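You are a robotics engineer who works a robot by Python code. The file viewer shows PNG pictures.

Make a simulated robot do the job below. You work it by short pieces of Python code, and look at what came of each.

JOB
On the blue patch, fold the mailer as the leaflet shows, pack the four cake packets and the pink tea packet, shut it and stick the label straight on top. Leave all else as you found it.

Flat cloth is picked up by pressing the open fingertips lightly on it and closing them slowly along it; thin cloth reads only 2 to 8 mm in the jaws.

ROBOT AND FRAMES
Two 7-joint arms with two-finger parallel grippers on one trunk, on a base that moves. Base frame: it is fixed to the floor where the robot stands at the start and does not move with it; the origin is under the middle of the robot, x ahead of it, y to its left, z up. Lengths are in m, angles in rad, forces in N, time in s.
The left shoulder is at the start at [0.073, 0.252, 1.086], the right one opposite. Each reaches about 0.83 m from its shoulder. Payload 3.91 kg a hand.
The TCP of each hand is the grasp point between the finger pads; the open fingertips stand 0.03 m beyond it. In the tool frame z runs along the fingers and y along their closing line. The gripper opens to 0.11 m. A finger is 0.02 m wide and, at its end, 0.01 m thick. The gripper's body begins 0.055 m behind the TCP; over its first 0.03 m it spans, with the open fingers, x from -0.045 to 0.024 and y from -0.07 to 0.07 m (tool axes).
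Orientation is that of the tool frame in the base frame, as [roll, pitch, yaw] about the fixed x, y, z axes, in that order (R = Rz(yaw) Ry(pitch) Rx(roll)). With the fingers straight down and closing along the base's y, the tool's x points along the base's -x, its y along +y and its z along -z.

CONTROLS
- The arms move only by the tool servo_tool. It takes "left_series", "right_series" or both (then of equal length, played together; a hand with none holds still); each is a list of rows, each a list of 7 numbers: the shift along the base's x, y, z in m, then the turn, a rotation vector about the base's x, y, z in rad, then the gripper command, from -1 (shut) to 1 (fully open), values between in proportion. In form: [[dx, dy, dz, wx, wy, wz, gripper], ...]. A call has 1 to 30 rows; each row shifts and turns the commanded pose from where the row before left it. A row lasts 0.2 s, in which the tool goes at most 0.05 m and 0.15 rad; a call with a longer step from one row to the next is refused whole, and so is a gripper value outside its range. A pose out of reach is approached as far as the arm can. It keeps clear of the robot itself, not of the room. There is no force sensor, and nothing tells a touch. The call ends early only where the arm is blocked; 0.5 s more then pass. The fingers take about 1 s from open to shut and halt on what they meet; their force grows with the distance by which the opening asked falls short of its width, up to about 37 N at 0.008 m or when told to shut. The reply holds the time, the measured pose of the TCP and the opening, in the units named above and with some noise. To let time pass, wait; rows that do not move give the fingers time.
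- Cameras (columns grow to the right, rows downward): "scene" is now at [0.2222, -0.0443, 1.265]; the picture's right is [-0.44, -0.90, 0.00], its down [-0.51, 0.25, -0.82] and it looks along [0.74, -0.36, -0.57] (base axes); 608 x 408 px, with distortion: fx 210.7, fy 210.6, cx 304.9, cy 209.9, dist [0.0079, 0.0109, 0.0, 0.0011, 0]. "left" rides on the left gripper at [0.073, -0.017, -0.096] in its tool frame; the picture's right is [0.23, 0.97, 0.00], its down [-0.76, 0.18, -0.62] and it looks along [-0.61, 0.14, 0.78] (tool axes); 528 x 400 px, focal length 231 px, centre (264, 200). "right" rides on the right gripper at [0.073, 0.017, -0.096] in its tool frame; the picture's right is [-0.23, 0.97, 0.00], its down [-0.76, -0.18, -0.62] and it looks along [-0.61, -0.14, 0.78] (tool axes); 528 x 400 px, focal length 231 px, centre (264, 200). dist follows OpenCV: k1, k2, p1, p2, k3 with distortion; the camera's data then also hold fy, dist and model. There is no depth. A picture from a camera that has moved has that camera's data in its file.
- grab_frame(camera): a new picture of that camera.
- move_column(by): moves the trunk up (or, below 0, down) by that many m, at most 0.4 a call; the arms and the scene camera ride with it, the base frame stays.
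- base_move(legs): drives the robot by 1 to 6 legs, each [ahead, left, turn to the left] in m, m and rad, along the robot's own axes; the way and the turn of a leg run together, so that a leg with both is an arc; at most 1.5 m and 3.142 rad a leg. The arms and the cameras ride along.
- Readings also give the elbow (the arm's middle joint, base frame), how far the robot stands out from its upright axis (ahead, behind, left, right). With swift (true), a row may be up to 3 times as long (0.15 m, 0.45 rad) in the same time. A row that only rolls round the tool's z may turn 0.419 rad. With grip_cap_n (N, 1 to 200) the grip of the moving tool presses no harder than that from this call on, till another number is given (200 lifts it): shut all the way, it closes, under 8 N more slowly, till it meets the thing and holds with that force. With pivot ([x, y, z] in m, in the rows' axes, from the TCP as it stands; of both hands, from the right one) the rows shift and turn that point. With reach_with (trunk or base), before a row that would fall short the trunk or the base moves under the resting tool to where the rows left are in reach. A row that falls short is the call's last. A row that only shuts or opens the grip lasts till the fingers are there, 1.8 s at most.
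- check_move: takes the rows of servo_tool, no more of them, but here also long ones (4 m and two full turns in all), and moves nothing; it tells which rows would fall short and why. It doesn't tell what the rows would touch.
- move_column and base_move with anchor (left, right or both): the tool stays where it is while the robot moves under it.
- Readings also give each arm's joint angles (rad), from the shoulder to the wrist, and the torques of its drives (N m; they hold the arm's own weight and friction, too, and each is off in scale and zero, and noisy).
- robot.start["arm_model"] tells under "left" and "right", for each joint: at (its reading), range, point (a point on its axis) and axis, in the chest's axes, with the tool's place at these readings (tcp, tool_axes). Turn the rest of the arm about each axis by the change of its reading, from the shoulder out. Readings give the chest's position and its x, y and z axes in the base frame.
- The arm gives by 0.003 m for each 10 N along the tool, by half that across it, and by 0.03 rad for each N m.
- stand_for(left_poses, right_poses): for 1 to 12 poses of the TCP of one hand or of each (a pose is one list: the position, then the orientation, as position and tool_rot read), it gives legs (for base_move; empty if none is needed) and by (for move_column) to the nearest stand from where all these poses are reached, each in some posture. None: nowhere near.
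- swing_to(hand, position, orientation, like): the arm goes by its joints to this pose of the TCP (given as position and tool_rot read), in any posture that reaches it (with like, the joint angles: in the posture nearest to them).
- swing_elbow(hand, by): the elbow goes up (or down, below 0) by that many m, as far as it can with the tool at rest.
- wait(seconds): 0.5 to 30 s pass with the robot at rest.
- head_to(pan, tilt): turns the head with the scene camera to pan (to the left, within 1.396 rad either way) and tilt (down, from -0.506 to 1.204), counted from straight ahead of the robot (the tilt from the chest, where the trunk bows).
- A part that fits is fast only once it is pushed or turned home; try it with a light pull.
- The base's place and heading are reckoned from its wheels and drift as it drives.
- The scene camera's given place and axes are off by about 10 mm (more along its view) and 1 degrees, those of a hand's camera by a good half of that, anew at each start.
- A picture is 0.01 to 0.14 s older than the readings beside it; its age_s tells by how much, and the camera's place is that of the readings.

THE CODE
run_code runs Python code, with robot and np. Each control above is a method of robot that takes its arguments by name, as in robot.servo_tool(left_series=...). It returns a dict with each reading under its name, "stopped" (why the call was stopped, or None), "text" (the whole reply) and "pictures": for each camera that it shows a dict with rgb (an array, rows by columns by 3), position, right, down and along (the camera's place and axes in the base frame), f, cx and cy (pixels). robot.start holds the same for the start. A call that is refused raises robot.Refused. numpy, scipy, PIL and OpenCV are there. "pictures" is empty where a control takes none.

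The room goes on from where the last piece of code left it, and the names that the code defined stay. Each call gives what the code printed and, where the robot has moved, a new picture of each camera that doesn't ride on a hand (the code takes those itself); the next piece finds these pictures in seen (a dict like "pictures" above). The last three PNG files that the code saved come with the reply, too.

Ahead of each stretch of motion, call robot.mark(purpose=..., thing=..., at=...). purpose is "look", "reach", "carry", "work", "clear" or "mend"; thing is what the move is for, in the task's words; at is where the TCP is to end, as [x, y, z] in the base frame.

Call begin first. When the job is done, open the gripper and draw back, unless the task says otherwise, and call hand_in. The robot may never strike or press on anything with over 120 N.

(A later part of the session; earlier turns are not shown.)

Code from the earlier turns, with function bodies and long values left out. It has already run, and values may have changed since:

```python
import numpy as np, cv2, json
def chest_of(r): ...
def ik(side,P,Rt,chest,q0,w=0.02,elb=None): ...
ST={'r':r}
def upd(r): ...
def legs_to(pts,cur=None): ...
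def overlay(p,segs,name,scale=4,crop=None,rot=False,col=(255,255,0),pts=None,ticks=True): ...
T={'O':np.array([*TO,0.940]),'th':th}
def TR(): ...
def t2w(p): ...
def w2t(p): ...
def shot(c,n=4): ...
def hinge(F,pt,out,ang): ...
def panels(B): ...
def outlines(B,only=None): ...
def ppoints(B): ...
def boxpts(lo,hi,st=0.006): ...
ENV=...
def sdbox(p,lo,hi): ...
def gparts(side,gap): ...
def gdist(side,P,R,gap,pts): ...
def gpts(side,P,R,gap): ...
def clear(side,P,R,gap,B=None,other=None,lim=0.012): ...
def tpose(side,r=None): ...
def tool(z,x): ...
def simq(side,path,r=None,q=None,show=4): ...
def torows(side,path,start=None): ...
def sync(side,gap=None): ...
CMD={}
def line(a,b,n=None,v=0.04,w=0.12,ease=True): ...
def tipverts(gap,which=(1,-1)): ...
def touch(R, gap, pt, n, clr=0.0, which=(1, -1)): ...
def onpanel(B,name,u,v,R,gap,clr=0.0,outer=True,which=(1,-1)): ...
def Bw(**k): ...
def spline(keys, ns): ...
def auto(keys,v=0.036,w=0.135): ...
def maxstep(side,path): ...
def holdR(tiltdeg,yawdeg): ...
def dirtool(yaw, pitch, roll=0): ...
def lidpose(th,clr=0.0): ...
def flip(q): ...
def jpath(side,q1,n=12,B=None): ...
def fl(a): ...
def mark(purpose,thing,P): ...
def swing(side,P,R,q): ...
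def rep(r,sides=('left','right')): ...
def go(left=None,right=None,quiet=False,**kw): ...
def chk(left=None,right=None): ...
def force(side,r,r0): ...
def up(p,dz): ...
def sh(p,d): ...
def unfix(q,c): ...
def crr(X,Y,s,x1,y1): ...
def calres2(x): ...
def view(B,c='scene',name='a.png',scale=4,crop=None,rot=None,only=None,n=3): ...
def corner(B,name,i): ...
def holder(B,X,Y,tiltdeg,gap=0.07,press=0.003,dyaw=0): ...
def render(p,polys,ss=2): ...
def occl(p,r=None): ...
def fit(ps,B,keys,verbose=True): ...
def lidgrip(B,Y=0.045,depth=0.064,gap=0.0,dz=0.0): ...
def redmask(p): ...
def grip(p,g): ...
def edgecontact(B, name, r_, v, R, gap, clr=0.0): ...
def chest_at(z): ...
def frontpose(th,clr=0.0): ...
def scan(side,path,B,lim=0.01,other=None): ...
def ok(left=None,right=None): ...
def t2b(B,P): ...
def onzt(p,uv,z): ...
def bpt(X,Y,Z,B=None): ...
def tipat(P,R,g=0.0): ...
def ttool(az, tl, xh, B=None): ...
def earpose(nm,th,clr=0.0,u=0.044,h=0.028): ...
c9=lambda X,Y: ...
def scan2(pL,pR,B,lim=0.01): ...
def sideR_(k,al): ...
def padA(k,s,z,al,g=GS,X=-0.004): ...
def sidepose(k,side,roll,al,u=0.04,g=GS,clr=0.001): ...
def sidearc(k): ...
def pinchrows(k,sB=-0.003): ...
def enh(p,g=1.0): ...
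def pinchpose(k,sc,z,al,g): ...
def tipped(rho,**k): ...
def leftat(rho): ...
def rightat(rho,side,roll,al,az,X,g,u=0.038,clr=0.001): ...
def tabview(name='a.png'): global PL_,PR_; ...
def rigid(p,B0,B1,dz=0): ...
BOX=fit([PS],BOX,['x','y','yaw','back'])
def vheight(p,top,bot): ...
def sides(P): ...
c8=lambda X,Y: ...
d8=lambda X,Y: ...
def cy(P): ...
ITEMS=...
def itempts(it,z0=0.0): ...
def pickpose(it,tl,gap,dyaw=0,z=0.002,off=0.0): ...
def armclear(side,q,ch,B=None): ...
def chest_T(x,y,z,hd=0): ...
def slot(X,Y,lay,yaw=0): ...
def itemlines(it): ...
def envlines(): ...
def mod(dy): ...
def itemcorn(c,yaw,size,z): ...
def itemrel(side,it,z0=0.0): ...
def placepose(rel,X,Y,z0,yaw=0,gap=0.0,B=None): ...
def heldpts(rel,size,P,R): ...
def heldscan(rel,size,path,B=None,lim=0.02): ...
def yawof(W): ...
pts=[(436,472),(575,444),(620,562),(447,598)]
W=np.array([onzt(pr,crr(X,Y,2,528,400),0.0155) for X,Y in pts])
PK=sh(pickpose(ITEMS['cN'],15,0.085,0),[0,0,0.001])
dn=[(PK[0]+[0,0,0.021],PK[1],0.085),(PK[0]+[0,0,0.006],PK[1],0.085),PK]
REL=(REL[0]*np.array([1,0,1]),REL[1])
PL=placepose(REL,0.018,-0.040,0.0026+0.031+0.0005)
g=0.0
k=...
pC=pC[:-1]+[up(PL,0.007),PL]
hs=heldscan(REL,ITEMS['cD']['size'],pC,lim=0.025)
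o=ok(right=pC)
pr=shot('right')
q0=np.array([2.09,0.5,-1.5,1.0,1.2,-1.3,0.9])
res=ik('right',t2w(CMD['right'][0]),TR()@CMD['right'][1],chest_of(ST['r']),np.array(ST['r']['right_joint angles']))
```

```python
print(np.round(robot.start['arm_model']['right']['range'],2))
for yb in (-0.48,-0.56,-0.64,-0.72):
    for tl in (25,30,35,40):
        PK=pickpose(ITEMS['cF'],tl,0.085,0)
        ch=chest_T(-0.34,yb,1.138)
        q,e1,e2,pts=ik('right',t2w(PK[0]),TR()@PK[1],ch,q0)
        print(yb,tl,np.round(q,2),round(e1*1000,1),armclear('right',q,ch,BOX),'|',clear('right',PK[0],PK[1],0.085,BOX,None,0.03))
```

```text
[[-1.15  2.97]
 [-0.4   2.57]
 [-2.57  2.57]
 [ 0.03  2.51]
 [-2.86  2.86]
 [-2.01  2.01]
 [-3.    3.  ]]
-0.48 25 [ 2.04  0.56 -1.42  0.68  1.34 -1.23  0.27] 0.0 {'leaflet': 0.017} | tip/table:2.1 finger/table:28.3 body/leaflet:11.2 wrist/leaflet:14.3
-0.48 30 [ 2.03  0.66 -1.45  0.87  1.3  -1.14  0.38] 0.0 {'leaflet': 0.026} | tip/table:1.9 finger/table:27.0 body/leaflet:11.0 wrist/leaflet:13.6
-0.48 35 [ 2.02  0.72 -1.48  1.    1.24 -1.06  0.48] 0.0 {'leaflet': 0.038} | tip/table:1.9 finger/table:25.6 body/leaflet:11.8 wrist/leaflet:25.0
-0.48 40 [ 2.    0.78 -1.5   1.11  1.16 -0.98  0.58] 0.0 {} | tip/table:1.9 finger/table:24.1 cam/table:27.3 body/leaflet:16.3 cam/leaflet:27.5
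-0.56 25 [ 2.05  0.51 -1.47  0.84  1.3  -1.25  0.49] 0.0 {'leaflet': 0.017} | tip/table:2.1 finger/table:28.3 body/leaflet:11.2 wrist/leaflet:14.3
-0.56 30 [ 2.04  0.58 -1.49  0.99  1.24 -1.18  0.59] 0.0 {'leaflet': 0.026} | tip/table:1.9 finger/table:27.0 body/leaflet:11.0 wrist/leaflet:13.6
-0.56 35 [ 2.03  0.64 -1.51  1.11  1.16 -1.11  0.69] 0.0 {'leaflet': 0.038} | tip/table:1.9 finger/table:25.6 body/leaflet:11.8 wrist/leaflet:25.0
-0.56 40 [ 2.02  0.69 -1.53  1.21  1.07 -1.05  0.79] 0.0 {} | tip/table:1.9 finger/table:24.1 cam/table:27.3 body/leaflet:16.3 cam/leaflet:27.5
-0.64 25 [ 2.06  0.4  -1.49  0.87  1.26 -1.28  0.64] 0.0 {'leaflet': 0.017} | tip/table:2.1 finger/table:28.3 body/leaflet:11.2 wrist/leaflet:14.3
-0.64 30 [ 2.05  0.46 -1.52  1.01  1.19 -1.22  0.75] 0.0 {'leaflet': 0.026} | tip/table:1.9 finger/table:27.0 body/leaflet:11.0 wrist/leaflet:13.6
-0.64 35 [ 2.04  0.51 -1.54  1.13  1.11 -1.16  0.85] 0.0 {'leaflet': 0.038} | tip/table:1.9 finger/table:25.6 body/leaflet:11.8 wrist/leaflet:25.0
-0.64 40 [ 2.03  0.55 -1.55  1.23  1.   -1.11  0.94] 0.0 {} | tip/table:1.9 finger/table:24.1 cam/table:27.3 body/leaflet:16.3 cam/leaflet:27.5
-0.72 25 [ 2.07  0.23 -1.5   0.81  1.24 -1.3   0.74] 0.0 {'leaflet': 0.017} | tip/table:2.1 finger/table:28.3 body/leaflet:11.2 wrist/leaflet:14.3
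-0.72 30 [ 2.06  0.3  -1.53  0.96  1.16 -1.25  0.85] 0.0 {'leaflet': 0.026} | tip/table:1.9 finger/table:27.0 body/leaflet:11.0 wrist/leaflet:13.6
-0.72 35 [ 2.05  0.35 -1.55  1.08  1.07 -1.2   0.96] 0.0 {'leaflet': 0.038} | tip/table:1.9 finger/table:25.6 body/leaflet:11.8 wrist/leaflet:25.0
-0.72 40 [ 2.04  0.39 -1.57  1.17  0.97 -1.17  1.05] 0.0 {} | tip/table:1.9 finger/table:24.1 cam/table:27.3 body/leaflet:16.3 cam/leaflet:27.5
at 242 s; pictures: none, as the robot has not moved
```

```python
for yb in (-0.2,-0.285,-0.36,-0.44):
    for tl in (5,15,25):
        PK=pickpose(ITEMS['tea'],tl,0.075,0)
        ch=chest_T(-0.34,yb,1.138)
        q,e1,e2,pts=ik('right',t2w(PK[0]),TR()@PK[1],ch,np.array([2.09,1.0,-1.5,1.0,1.2,-1.3,1.5]))
        print('tea',yb,tl,np.round(q,2),round(e1*1000,1),armclear('right',q,ch,BOX),'|',clear('right',PK[0],PK[1],0.075,BOX,None,0.03))
for yb in (-0.13,-0.2,-0.24,-0.285):
    for tl in (15,30):
        PL2=pickpose(slot(0.018,0.039,0),tl,0.068)
        ch=chest_T(-0.34,yb,1.138)
        q,e1,e2,pts=ik('right',t2w(PL2[0]),TR()@PL2[1],ch,np.array(ST['r']['right_joint angles']))
        print('left slot',yb,tl,np.round(q,2),round(e1*1000,1),armclear('right',q,ch,BOX),'|',clear('right',PL2[0],PL2[1],0.068,BOX,None,0.012))
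for yb in (-0.36,-0.42):
    for tl in (30,):
        PK=pickpose(ITEMS['cF'],tl,0.085,5)
        ch=chest_T(-0.34,yb,1.138)
        q,e1,e2,pts=ik('right',t2w(PK[0]),TR()@PK[1],ch,q0)
        print('cF',yb,tl,np.round(q,2),round(e1*1000,1),armclear('right',q,ch,BOX),'|',clear('right',PK[0],PK[1],0.085,BOX,None,0.03))
P,R,_=CMD['left']
for dy in np.arange(0,-0.25,-0.04): print(round(dy,2),clear('left',P+[0,dy,0],R,0.0,BOX,None,0.05))
```

```text
tea -0.2 5 [ 2.1   0.77 -1.36  0.19  1.41 -1.48 -1.28] 29.6 {} | tip/table:2.0 tip/leaflet:19.8
tea -0.2 15 [ 2.08  0.82 -1.26  0.19  1.49 -1.46 -1.32] 26.1 {} | tip/table:2.2 tip/leaflet:20.3
tea -0.2 25 [ 2.05  0.87 -1.16  0.19  1.59 -1.45 -1.38] 23.8 {} | tip/table:2.4 finger/table:28.3 tip/leaflet:21.6
tea -0.285 5 [ 2.1   0.67 -1.36  0.2   1.42 -1.6  -1.17] 3.2 {} | tip/table:2.0 tip/leaflet:19.8
tea -0.285 15 [ 2.05  0.83 -1.29  0.42  1.55 -1.56 -1.11] 0.2 {} | tip/table:2.2 tip/leaflet:20.3
tea -0.285 25 [ 1.97  0.95 -1.19  0.58  1.67 -1.49 -1.09] 0.1 {} | tip/table:2.4 finger/table:28.3 tip/leaflet:21.6
tea -0.36 5 [ 2.06  0.86 -1.42  0.82  1.53 -1.62 -0.74] 0.1 {} | tip/table:2.0 tip/leaflet:19.8
tea -0.36 15 [ 2.    0.98 -1.34  0.94  1.61 -1.51 -0.74] 0.0 {} | tip/table:2.2 tip/leaflet:20.3
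tea -0.36 25 [ 1.92  1.07 -1.25  1.04  1.71 -1.39 -0.76] 0.0 {} | tip/table:2.4 finger/table:28.3 tip/leaflet:21.6
tea -0.44 5 [ 2.06  0.87 -1.44  1.08  1.55 -1.61 -0.48] 0.0 {} | tip/table:2.0 tip/leaflet:19.8
tea -0.44 15 [ 2.01  0.98 -1.38  1.21  1.61 -1.47 -0.48] 0.0 {} | tip/table:2.2 tip/leaflet:20.3
tea -0.44 25 [ 1.93  1.08 -1.32  1.3   1.68 -1.31 -0.5 ] 0.0 {} | tip/table:2.4 finger/table:28.3 tip/leaflet:21.6
left slot -0.13 15 [ 2.18  0.12 -1.59  1.83  1.43 -1.58  1.73] 0.0 {'box': 0.043} | tip/table:4.8 tip/base:3.4
left slot -0.13 30 [ 2.23  0.09 -1.66  1.99  1.2  -1.61  1.92] 0.0 {} | tip/table:4.5 tip/base:3.6 body/earFL:6.9 body/sideL:5.3 body/stripL:5.3 body/innerL:5.4
left slot -0.2 15 [ 2.18 -0.09 -1.59  1.6   1.44 -1.57  1.71] 0.0 {'box': 0.045} | tip/table:4.8 tip/base:3.4
left slot -0.2 30 [ 2.24 -0.12 -1.67  1.76  1.23 -1.59  1.9 ] 0.0 {} | tip/table:4.5 tip/base:3.6 body/earFL:6.9 body/sideL:5.3 body/stripL:5.3 body/innerL:5.4
left slot -0.24 15 [ 2.19 -0.22 -1.59  1.45  1.44 -1.57  1.68] 0.0 {'box': 0.048} | tip/table:4.8 tip/base:3.4
left slot -0.24 30 [ 2.24 -0.24 -1.67  1.6   1.24 -1.57  1.87] 0.0 {} | tip/table:4.5 tip/base:3.6 body/earFL:6.9 body/sideL:5.3 body/stripL:5.3 body/innerL:5.4
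left slot -0.285 15 [ 2.19 -0.36 -1.59  1.24  1.44 -1.56  1.62] 0.0 {} | tip/table:4.8 tip/base:3.4
left slot -0.285 30 [ 2.24 -0.38 -1.67  1.41  1.26 -1.55  1.82] 0.0 {} | tip/table:4.5 tip/base:3.6 body/earFL:6.9 body/sideL:5.3 body/stripL:5.3 body/innerL:5.4
cF -0.36 30 [ 2.05  0.53 -1.27  0.2   1.44 -1.1  -0.32] 3.6 {'leaflet': 0.035} | tip/table:1.9 finger/table:27.0 body/leaflet:12.7 wrist/leaflet:22.0
cF -0.42 30 [ 2.01  0.66 -1.37  0.65  1.39 -1.13  0.04] 0.0 {'leaflet': 0.034} | tip/table:1.9 finger/table:27.0 body/leaflet:12.7 wrist/leaflet:22.0
0.0 
-0.04 
-0.08 
-0.12 tip/front:45.8 tip/earFL:45.8 tip/sideL:47.1 tip/stripL:49.1
-0.16 tip/front:41.4 tip/earFL:46.5 tip/sideL:49.1 tip/stripL:48.4
-0.2 tip/front:41.0
-0.24 tip/front:40.6
at 242 s; pictures: none, as the robot has not moved
```

```python
PLd=sh(PL,[0.002,-0.003,-0.003])
rel=[PLd,grip(PLd,0.069)]
PK=pickpose(ITEMS['tea'],22,0.074,0)
print(PK)
k=[grip(PLd,0.069),(PLd[0]+[-0.002,0,0.028],PL[1],0.069),(PLd[0]+[-0.012,-0.018,0.056],PL[1],0.07),(np.array([0.078,-0.28,0.135]),holdR(16,3),0.074),(np.array([0.11,-0.52,0.14]),holdR(18,16),0.074),(np.array([0.185,-0.76,0.12]),holdR(21,32),0.074),(PK[0]+[-0.03,0.008,0.058],holdR(22,39),0.074),(PK[0]+[-0.004,-0.003,0.04],PK[1],0.074)]
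pR=auto(k,v=0.044)
print(len(pR))
print(scan('right',pR+line(pR[-1],PK,3),BOX,0.03)); o=ok(right=rel+pR+line(pR[-1],PK,2)); print(o)
simq('right',rel+pR+line(pR[-1],PK,3))
```

```text
(array([ 0.2777, -0.885 ,  0.0336]), array([[-0.7103, -0.6428,  0.287 ],
       [-0.596 ,  0.766 ,  0.2408],
       [-0.3746,  0.    , -0.9272]]), 0.074)
22
right (np.float64(0.044), np.float64(0.047), 25) [(0, 'tip/earFR:28.5 tip/earBR:19.7 tip/sideR:20.2 tip/stripR:13.7 finger/stripR:28.6 tip/innerR:13.7 finger/innerR:28.6'), (1, 'tip/sideR:27.2 tip/stripR:27.1 tip/innerR:27.1'), (23, 'tip/table:13.8 tip/leaflet:28.6'), (24, 'tip/table:2.5 finger/table:28.9 tip/leaflet:21.3')]
None
True
0 [ 2.22 -0.11 -1.55  1.56  1.48 -1.6   1.66] err 0.0 0.0 elb [ 0.05 -0.47  0.24]
4 [ 2.31  0.02 -1.44  1.71  1.58 -1.7   1.67] err 0.0 0.0 elb [ 0.05 -0.52  0.28]
8 [ 2.28  0.48 -1.38  2.09  1.61 -1.7   1.48] err 0.0 0.0 elb [ 0.02 -0.67  0.26]
12 [ 2.21  1.   -1.31  2.16  1.63 -1.66  0.89] err 0.0 0.0 elb [-0.07 -0.8   0.23]
16 [ 2.13  1.3  -1.3   1.86  1.66 -1.56  0.11] err 0.0 0.0 elb [-0.16 -0.85  0.2 ]
20 [ 2.09  1.23 -1.31  1.26  1.7  -1.55 -0.58] err 0.0 0.0 elb [-0.14 -0.84  0.2 ]
24 [ 2.08  0.89 -1.32  0.48  1.68 -1.54 -1.11] err 0.0 0.0 elb [-0.04 -0.78  0.2 ]
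26 [ 2.02  0.9  -1.31  0.5   1.7  -1.49 -1.11] err 0.0 0.0 elb [-0.05 -0.78  0.19]
at 242 s; pictures: scene
```

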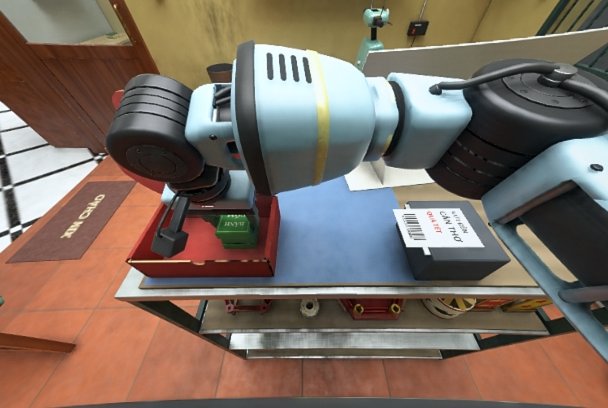

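```python
mark('clear','cake packet in the mailer',PLd[0]+[0,0,0.056])
r=go(right=rel+pR[:2])
mark('reach','pink tea packet',PK[0])
r=go(right=pR[2:])
pr=shot('right'); ps=shot('scene')
segs=envlines()
for n in ('cF','tea'): segs+=itemlines(ITEMS[n])
overlay(pr,segs,'b.png',scale=2,rot=True)
overlay(ps,outlines(BOX)+itemlines(slot(0.018,-0.041,2)),'a.png',scale=4,crop=(90,70,320,300))
```

```text
t 243.8 stopped: None chest z 1.1405
  right [ 0.0851 -0.1789  0.1232] d [0.1 3.7 1.2] dR [ 0.004 -0.    -0.   ] gap 0.0701 q [ 2.31 -0.06 -1.46  1.61  1.57 -1.68  1.67]
t 248.3 stopped: None chest z 1.1408
  right [ 0.2706 -0.8867  0.0713] d [-3.2  1.2 -2.3] dR [0.003 0.002 0.001] gap 0.0738 q [ 2.08  0.91 -1.28  0.5   1.65 -1.57 -1.09]
at 248 s; pictures: scene, b.png, a.png
```

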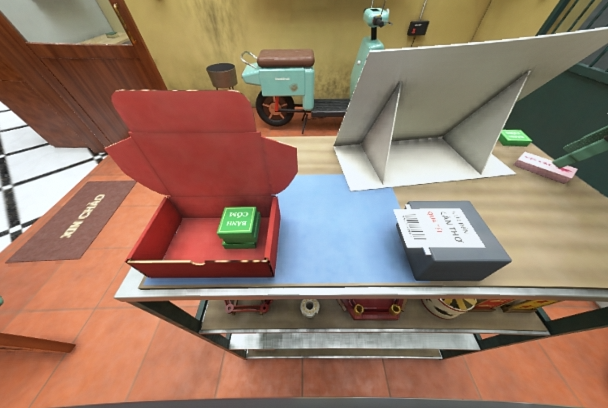

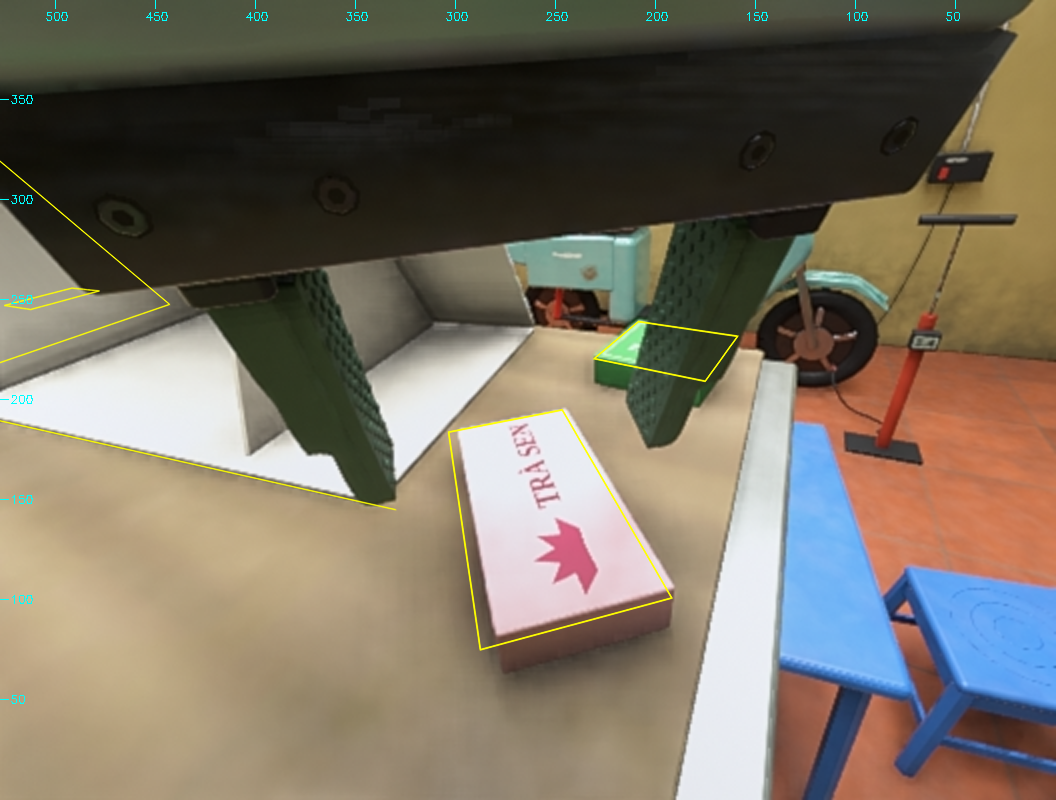

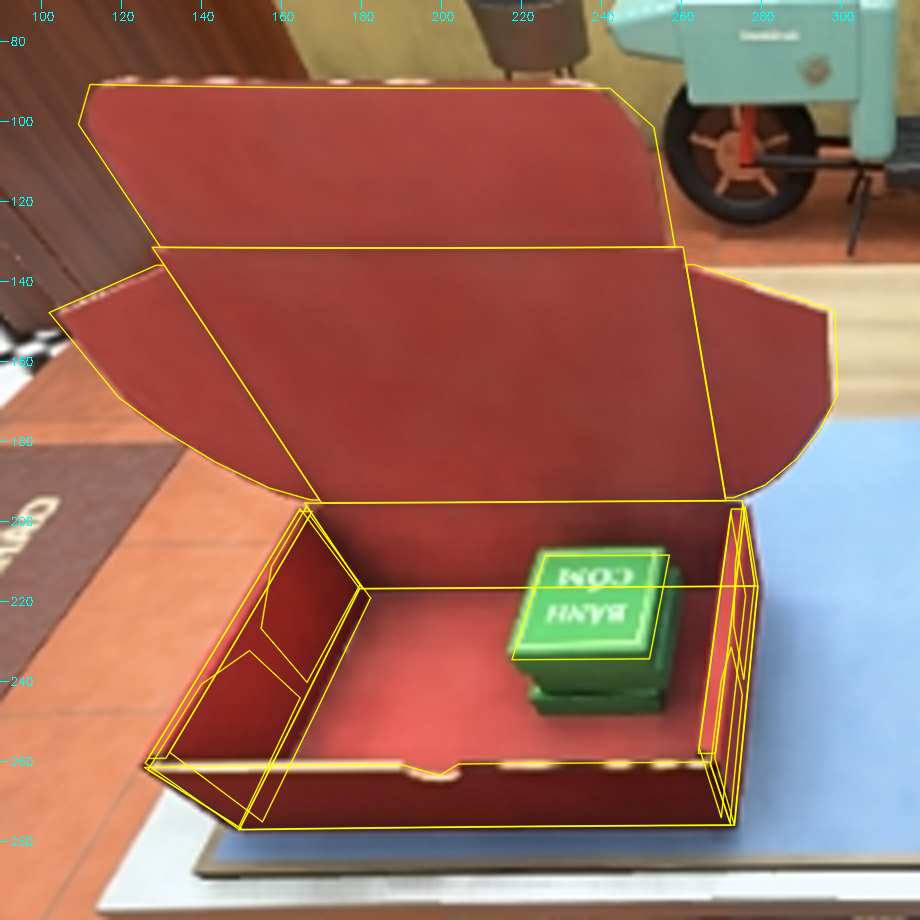

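```python
pts=[(457,430),(567,408),(674,587),(497,637)]
for z in (0.016,0.018,0.02):
    W=np.array([onzt(pr,crr(X,Y,2,528,400),z) for X,Y in pts]); print(z,np.round(W[:,:2],4).tolist(),W.mean(0),yawof(W),np.linalg.norm(W[0]-W[1]),np.linalg.norm(W[2]-W[3]),np.linalg.norm(W[0]-W[3]),np.linalg.norm(W[1]-W[2]))
for X,Y in [(505,672),(671,627)]: print('bot',np.round(onzt(pr,crr(X,Y,2,528,400),0.0),4))
for X,Y in [(533,329),(395,484),(0,421)]: print('leaflet base',np.round(onzt(pr,crr(X,Y,2,528,400),0.002),4))
for X,Y in [(595,358),(639,320)]: print('cF top',np.round(onzt(pr,crr(X,Y,2,528,400),0.0155),4))
for X,Y in [(595,383),(698,405)]: print('cF bot',np.round(onzt(pr,crr(X,Y,2,528,400),0.0),4))
L=np.asarray(ENV['leaflet']); m=L[:,1]<-0.78
for z0,z1 in [(0,0.01),(0.04,0.06),(0.08,0.1),(0.15,0.17),(0.25,0.28)]:
    mm=m&(L[:,2]>=z0)&(L[:,2]<=z1); print(z0,L[mm].min(0),L[mm].max(0))
```

```text
0.016 [[0.3127, -0.8273], [0.3455, -0.8658], [0.2692, -0.9295], [0.2368, -0.892]] [ 0.2911 -0.8787  0.016 ] (array([40.4, 39.8, 40.9, 40.4]), np.float64(40.38084964621484)) 0.050621805443980365 0.049482646146063514 0.09976600118894324 0.09940713795333642
0.018 [[0.3103, -0.8293], [0.3426, -0.8672], [0.2676, -0.9296], [0.2358, -0.8929]] [ 0.2891 -0.8798  0.018 ] (array([40.4, 39.8, 40.9, 40.4]), np.float64(40.38084964621485)) 0.04971047697624375 0.04859182560546195 0.09796994519689982 0.09761754246343758
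0.02 [[0.308, -0.8314], [0.3396, -0.8685], [0.266, -0.9298], [0.2348, -0.8937]] [ 0.2871 -0.8809  0.02  ] (array([40.4, 39.8, 40.9, 40.4]), np.float64(40.380849646214855)) 0.04879914850850737 0.04770100506486003 0.09617388920485657 0.09582794697353879
bot [ 0.237  -0.8923  0.    ]
bot [ 0.2681 -0.93    0.    ]
leaflet base [ 0.459 -0.791  0.002]
leaflet base [ 0.2855 -0.8112  0.002 ]
leaflet base [ 0.2397 -0.5375  0.002 ]
cF top [ 0.3998 -0.8598  0.0155]
cF top [ 0.4609 -0.8676  0.0155]
cF bot [ 0.3994 -0.8598  0.    ]
cF bot [ 0.3936 -0.9165  0.    ]
0 [ 0.2712 -0.82    0.    ] [ 0.475  -0.7801  0.0071]
0.04 [ 0.4447 -0.8037  0.0423] [ 0.4542 -0.781   0.0564]
0.08 [ 0.424  -0.8065  0.0846] [ 0.4335 -0.7837  0.0987]
0.15 [ 0.3894 -0.8111  0.1551] [ 0.3988 -0.7884  0.1692]
0.25 [ 0.3362 -0.818   0.2538] [ 0.3504 -0.7839  0.275 ]
at 248 s; pictures: none, as the robot has not moved
```

```python
ITEMS['tea']['c']=np.array([0.2903,-0.879]); ITEMS['tea']['yaw']=40.4; ITEMS['tea']['size']=(0.1,0.05,0.017)
ITEMS['cF']['c']=np.array([0.4265,-0.893]); ITEMS['cF']['yaw']=-7
PK=sh(pickpose(ITEMS['tea'],22,0.074,0),[0.001,-0.001,0.0025])
dn=[(PK[0]+[-0.003,-0.002,0.019],PK[1],0.074),(PK[0]+[0,0,0.005],PK[1],0.074),PK]
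o=ok(right=dn); print(o); assert o
r=go(right=dn+[grip(PK,0.0)],grip_cap_n=8)
pr=shot('right')
overlay(pr,itemlines(ITEMS['tea'])+envlines(),'b.png',scale=2,rot=True)
REL=itemrel('right',ITEMS['tea']); print(REL[0]); REL=(REL[0]*np.array([1,0,1]),REL[1])
PL=placepose(REL,0.009,0.042,0.0026+0.001)
print(PL[0],clear('right',PL[0],PL[1],0.058,BOX,None,0.02),heldscan(REL,ITEMS['tea']['size'],[PL,up(PL,0.03),up(PL,0.07)]))
```

```text
True
t 251.1 stopped: None chest z 1.1408
  right [ 0.2836 -0.8857  0.0357] d [ 0.5  1.3 -0.4] dR [0.003 0.001 0.003] gap 0.0494 q [ 2.03  0.82 -1.26  0.35  1.64 -1.52 -1.19]
[0.0046 0.0006 0.0366]
[ 0.0835 -0.0796  0.0393] tip/table:7.7 tip/base:6.4 body/earFL:17.0 body/sideL:15.5 finger/stripL:15.4 body/stripL:15.5 finger/innerL:15.3 body/innerL:15.5 [(0, 'base', np.float64(2.5)), (0, 'back', np.float64(8.3)), (1, 'back', np.float64(9.4)), (1, 'lid', np.float64(17.3)), (2, 'back', np.float64(14.3)), (2, 'lid', np.float64(11.2))]
at 251 s; pictures: scene, b.png
```

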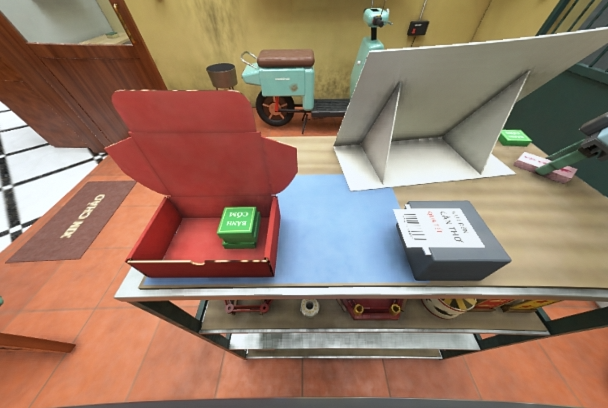

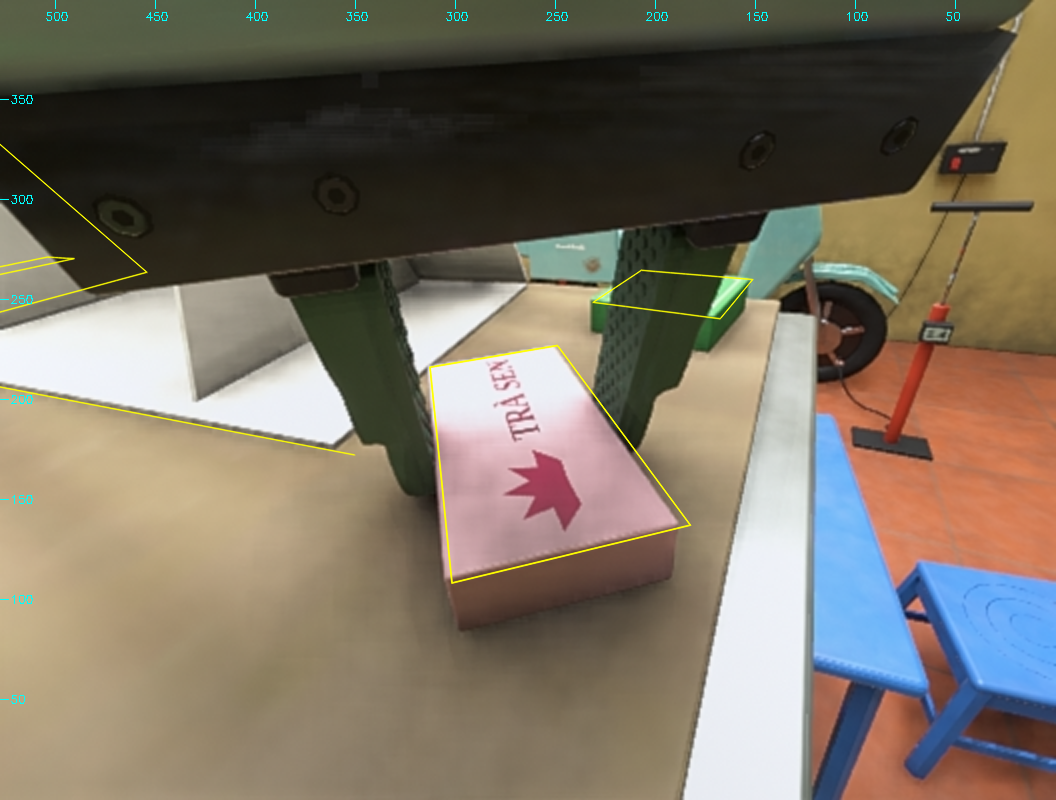

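```python
g=0.0
k=[grip(CMD['right'],g),(PK[0]+[-0.012,-0.003,0.035],PK[1],g),(np.array([0.225,-0.855,0.10]),holdR(22,36),g),(np.array([0.15,-0.72,0.135]),holdR(22,27),g),(np.array([0.085,-0.5,0.145]),holdR(22,12),g),(np.array([0.058,-0.3,0.135]),PL[1],g),(np.array([0.07,-0.162,0.122]),PL[1],g)]
pC=auto(k,v=0.044)
print(scan('right',[grip(p,0.05) for p in pC],BOX,0.025)); hs=heldscan(REL,ITEMS['tea']['size'],pC,lim=0.025); print(hs); o=ok(right=pC); print(o,len(pC))
assert o and all(h[2]>12 for h in hs)
mark('carry','pink tea packet into the mailer',PL[0])
r=go(right=pC)
tg=t2w([-0.34,-0.205,0]); lg=legs_to([(tg[0],tg[1],T['th'])]); print(lg)
r=robot.base_move(legs=lg); upd(r); rep(r); sync('right',0.0); sync('left',0.0)
print(CMD)
pr=shot('right'); ps=shot('scene')
overlay(pr,outlines(BOX)+itemlines(slot(0.018,-0.041,2)),'b.png',scale=2,rot=True)
```

```text
right (np.float64(0.042), np.float64(0.044), 22) []
None
[(21, 'lid', np.float64(24.3))]
True 22
t 256.1 stopped: None chest z 1.1376
  right [ 0.0682 -0.1624  0.1226] d [-1.8 -0.4  0.6] dR [-0.003  0.003  0.   ] gap 0.0493 q [ 2.35 -0.12 -1.48  1.66  1.49 -1.68  1.78]
[[-0.0002948820724982341, 0.08046767459481129, 0.007374793474317798]]
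t 257.3 stopped: None chest z 1.1377
  left [-0.0509  0.2149  0.0828] d [-2.7 87.2 -2.4] dR [-0.002  0.     0.01 ] gap 0.0001 q [ 1.91  2.02 -1.16  2.46  1.89 -1.32 -0.14]
  right [ 0.0684 -0.0758  0.1212] d [-1.6 86.2 -0.8] dR [-0.001  0.001  0.008] gap 0.0493 q [ 2.35 -0.12 -1.48  1.66  1.49 -1.68  1.78]
{'left': (array([-0.0508,  0.2153,  0.0841]), array([[-0.7678,  0.5615,  0.3086],
       [ 0.5206,  0.8275, -0.2104],
       [-0.3735, -0.0009, -0.9276]]), 0.0), 'right': (array([ 0.0674, -0.0751,  0.1213]), array([[-0.9275, -0.0013,  0.3738],
       [-0.0002,  1.    ,  0.0029],
       [-0.3738,  0.0026, -0.9275]]), 0.0)}
at 257 s; pictures: scene, b.png
```

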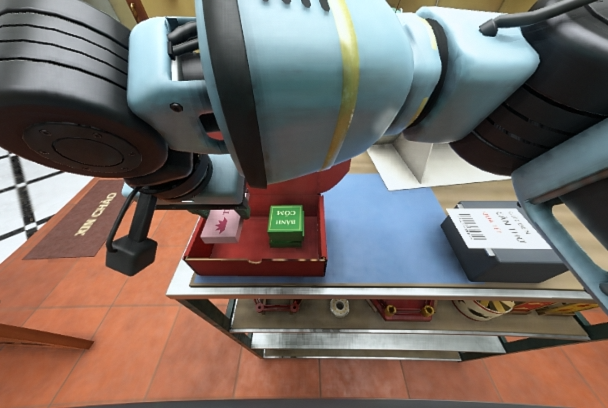

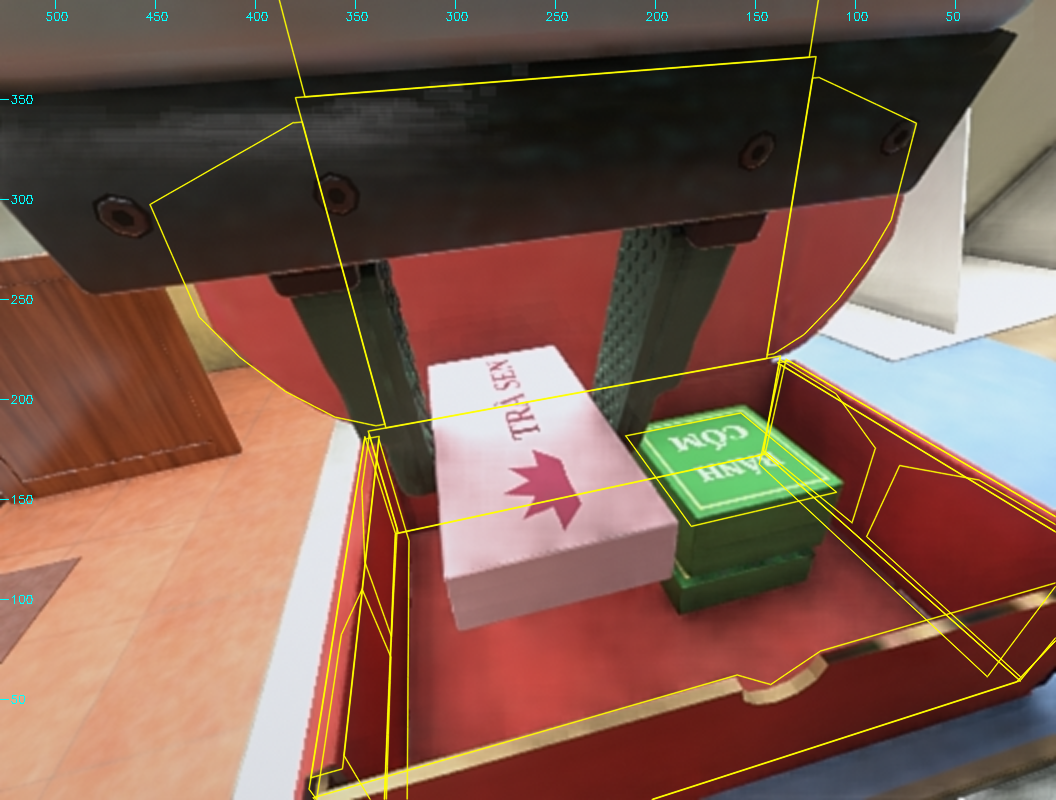

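```python
PL=placepose(REL,0.008,0.043,0.0026+0.001)
k=[CMD['right'],(PL[0]+[-0.006,0.001,0.05],PL[1],0.0),(PL[0]+[-0.001,0,0.02],PL[1],0.0),(PL[0]+[0,0,0.005],PL[1],0.0),PL]
pC=k[1:]
print(maxstep('right',pC),heldscan(REL,ITEMS['tea']['size'],pC)); o=ok(right=pC); assert o
r=go(right=pC)
pr=shot('right')
it=slot(0.008,0.043,0); it['size']=ITEMS['tea']['size']
overlay(pr,outlines(BOX)+itemlines(it),'b.png',scale=2,rot=True)
```

```text
(np.float64(0.033), np.float64(0.009), 4) [(0, 'back', np.float64(17.3)), (0, 'lid', np.float64(18.1)), (1, 'back', np.float64(11.1)), (2, 'base', np.float64(7.4)), (2, 'back', np.float64(9.4)), (3, 'base', np.float64(2.5)), (3, 'back', np.float64(9.3))]
t 258.6 stopped: None chest z 1.1369
  right [ 0.0851 -0.079   0.0417] d [ 2.7 -0.4  2.4] dR [0.003 0.002 0.002] gap 0.0491 q [ 2.21 -0.11 -1.61  1.68  1.35 -1.58  1.81]
at 259 s; pictures: scene, b.png
```

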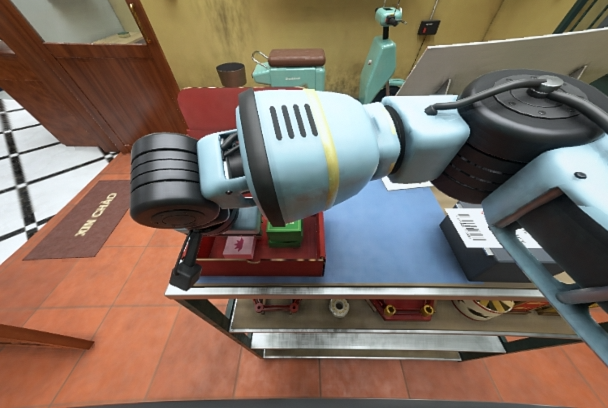

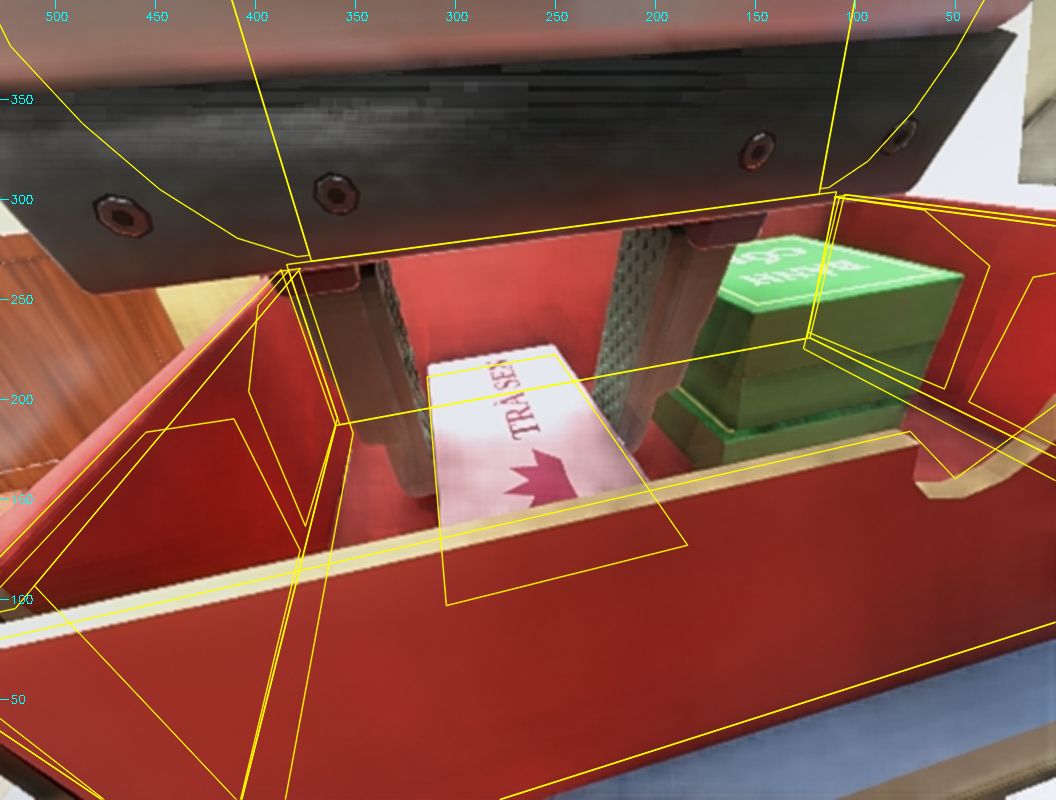

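```python
PLd=sh(PL,[-0.001,0,-0.003])
PKF=sh(pickpose(ITEMS['cF'],38,0.085,4),[0,-0.003,0.001])
print(clear('right',PKF[0],PKF[1],0.085,BOX,None,0.03))
out=[PLd,grip(PLd,0.059),(PLd[0]+[-0.003,0,0.03],PL[1],0.059),(PLd[0]+[-0.01,-0.003,0.066],PL[1],0.062),(PLd[0]+[-0.018,-0.014,0.092],holdR(24,0),0.07)]
print(scan('right',out,BOX,0.012)); assert ok(right=out)
mark('clear','pink tea packet in the mailer',out[-1][0])
r=go(right=out)
ps=shot('scene'); pr=shot('right')
overlay(pr,outlines(BOX),'b.png',scale=2,rot=True)
P,R,gp=CMD['right']
for dy in np.arange(0,-0.28,-0.04): print(round(dy,2),clear('right',P+[0,dy,0],R,gp,BOX,None,0.04))
```

```text
tip/table:3.6 finger/table:25.7 body/leaflet:20.3
right (np.float64(0.037), np.float64(0.035), 5) [(0, 'tip/table:5.4 tip/base:3.5'), (1, 'tip/table:5.4 tip/base:3.4')]
None
t 260.2 stopped: None chest z 1.1377
  right [ 0.063  -0.0938  0.1301] d [-0.5 -1.1  1.8] dR [ 0.005 -0.001  0.002] gap 0.0703 q [ 2.37 -0.07 -1.47  1.75  1.48 -1.7   1.81]
0.0 
-0.04 
-0.08 tip/earFR:39.9 tip/sideR:35.4 tip/stripR:33.9 tip/innerR:33.9
-0.12 tip/sideR:38.5 tip/stripR:38.5
-0.16 tip/earFR:39.8 tip/sideR:35.4 tip/stripR:33.9 tip/innerR:33.9
-0.2 tip/sideR:38.6 tip/stripR:38.6
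-0.24 
-0.28 tip/disp:35.7
at 260 s; pictures: scene, b.png
```

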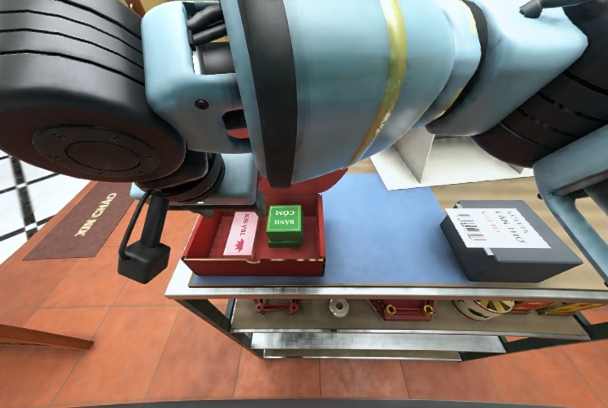

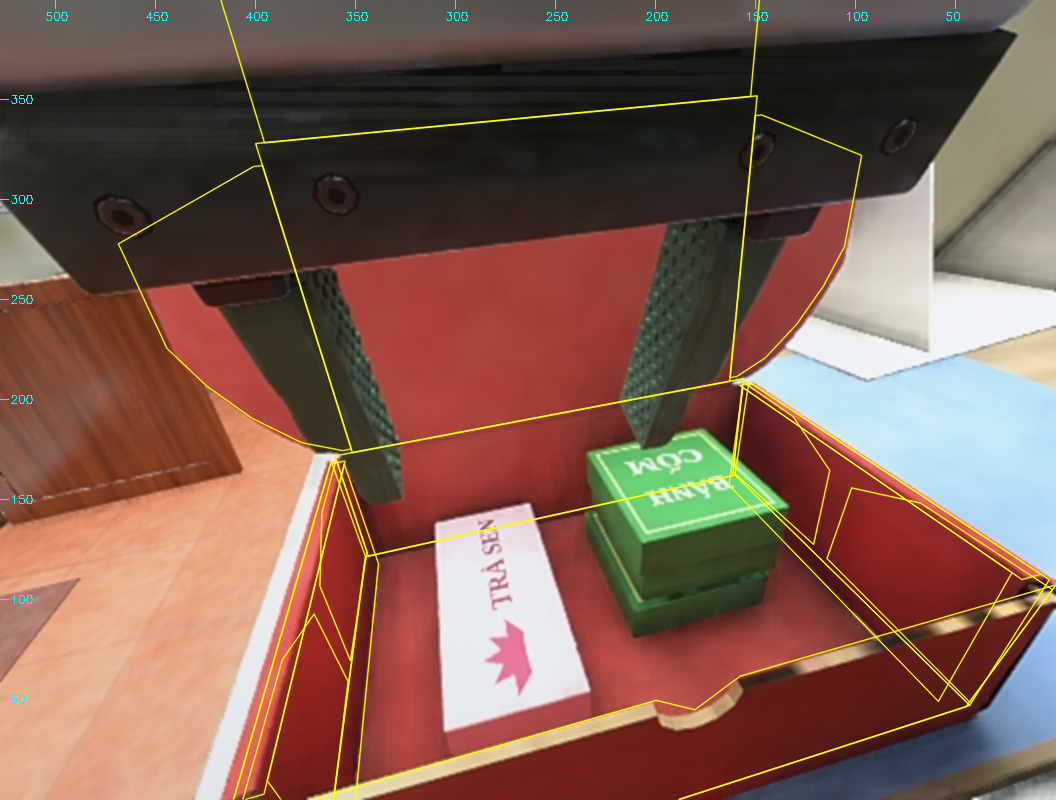

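```python
mark('reach','cake packet (far right)',PKF[0])
tg=t2w([-0.342,-0.45,0]); lg=legs_to([(tg[0],tg[1],T['th'])]); print(lg)
r=robot.base_move(legs=lg); upd(r); rep(r); sync('right',0.07); sync('left',0.0)
print(r['robot x, y, heading'], w2t(np.r_[r['robot x, y, heading'][:2],0.9445]))
ps=shot('scene')
segs=envlines()+outlines(BOX)+itemlines(ITEMS['cF'])
overlay(ps,segs,'a.png',scale=2)
k=[CMD['right'],(np.array([0.09,-0.5,0.14]),holdR(26,-2),0.08),(np.array([0.17,-0.74,0.125]),holdR(32,-4),0.085),(np.array([0.26,-0.875,0.10]),holdR(36,-4),0.085),(np.array([0.34,-0.898,0.082]),PKF[1],0.085),(PKF[0]+[-0.022,-0.002,0.036],PKF[1],0.085)]
pR=auto(k,v=0.044)
print(len(pR)); print(scan('right',pR+line(pR[-1],PKF,3),BOX,0.035)); print(ok(right=pR+line(pR[-1],PKF,2)))
simq('right',pR+line(pR[-1],PKF,3))
```

```text
[[-0.006059791810231948, -0.2474386095174492, -0.0066252065256819925]]
t 263.1 stopped: None chest z 1.1364
  left [-0.0527 -0.0428  0.0828] d [  -1.9 -258.1   -1.3] dR [-0.     0.001 -0.011] gap 0.0001 q [ 1.92  2.02 -1.16  2.46  1.89 -1.33 -0.14]
  right [ 0.0575 -0.3517  0.1308] d [  -6.  -259.1    2.5] dR [ 0.004 -0.002 -0.01 ] gap 0.0703 q [ 2.37 -0.07 -1.47  1.75  1.48 -1.7   1.82]
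[0.2896, 0.3767, -0.4] [-0.3422 -0.4559  0.    ]
18
right (np.float64(0.045), np.float64(0.02), 21) [(0, 'tip/disp:31.1'), (1, 'tip/disp:32.7'), (6, 'tip/disp:34.7'), (16, 'body/leaflet:32.8'), (17, 'body/leaflet:22.0'), (18, 'tip/table:28.3 body/leaflet:21.3'), (19, 'tip/table:13.6 body/leaflet:20.7'), (20, 'tip/table:3.6 finger/table:25.7 cam/table:33.4 body/leaflet:20.3')]
None
True
0 [ 2.37  0.04 -1.46  1.85  1.49 -1.71  1.81] err 0.0 0.0 elb [ 0.04 -0.69  0.29]
4 [ 2.34  0.5  -1.45  2.13  1.46 -1.7   1.64] err 0.0 0.0 elb [ 0.01 -0.84  0.27]
8 [ 2.29  0.98 -1.48  2.17  1.33 -1.56  1.23] err 0.0 0.0 elb [-0.08 -0.97  0.23]
12 [ 2.2   1.19 -1.51  1.85  1.27 -1.29  0.75] err 0.0 0.0 elb [-0.13 -1.01  0.21]
16 [ 2.1   0.9  -1.52  1.19  1.33 -1.04  0.39] err 0.0 0.0 elb [-0.05 -0.95  0.2 ]
20 [ 2.02  0.74 -1.51  0.92  1.36 -0.95  0.27] err 0.0 0.0 elb [-0.02 -0.91  0.18]
at 263 s; pictures: scene, a.png
```

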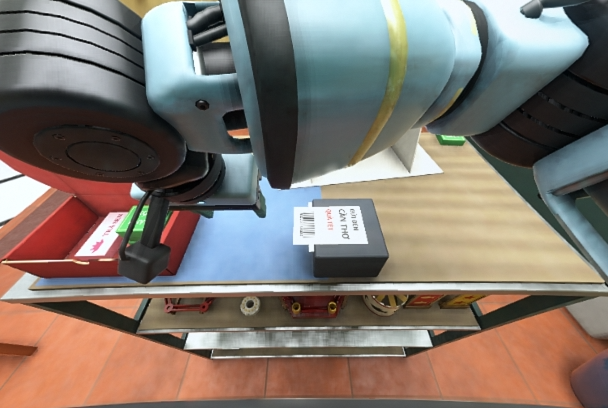

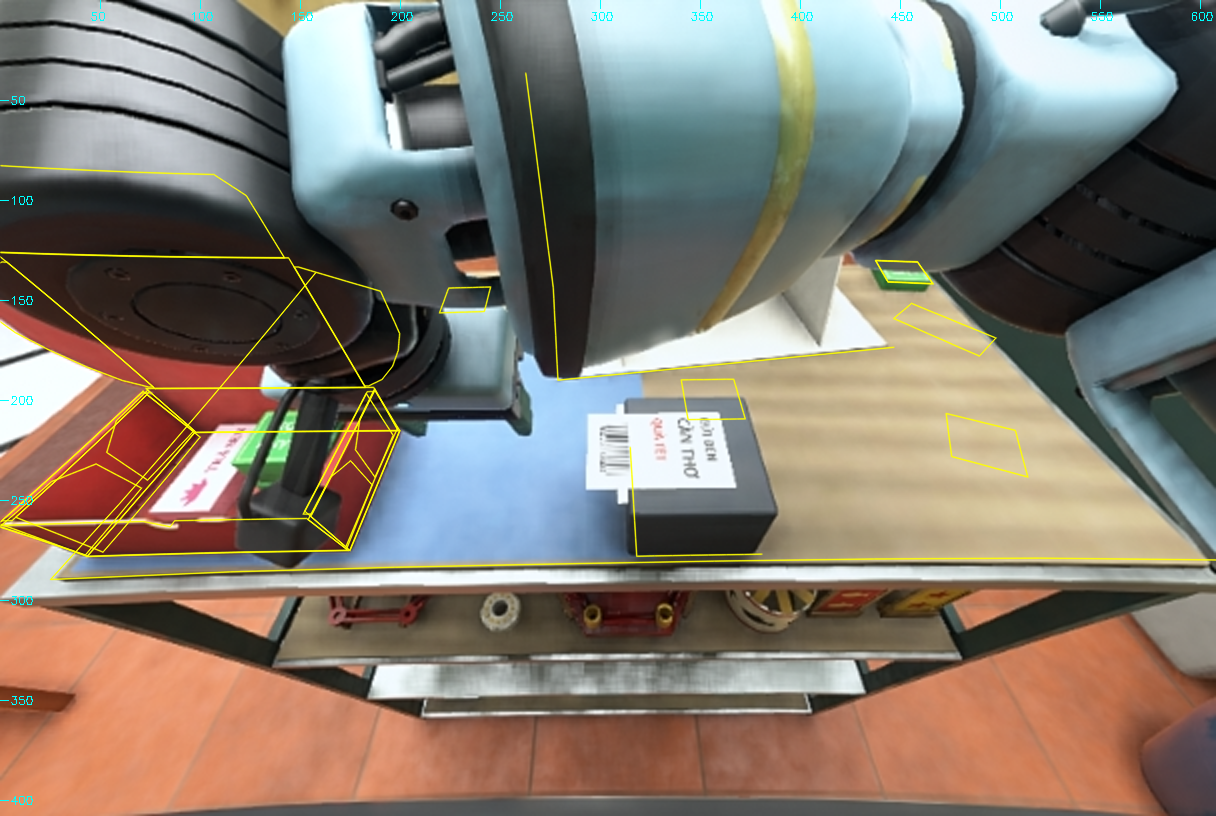

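```python
psL1=ps
r=go(right=pR)
pr=shot('right'); ps=shot('scene'); psL2=ps
overlay(pr,itemlines(ITEMS['cF']),'b.png',scale=2,rot=True)
overlay(ps,[],'a.png',scale=8,crop=(280,180,400,290))
```

```text
t 267.2 stopped: None chest z 1.1351
  right [ 0.3876 -0.8987  0.0693] d [ 0.9 -1.7  0.7] dR [0.001 0.001 0.001] gap 0.0854 q [ 2.08  0.82 -1.48  1.06  1.33 -1.04  0.33]
at 267 s; pictures: scene, b.png, a.png
```

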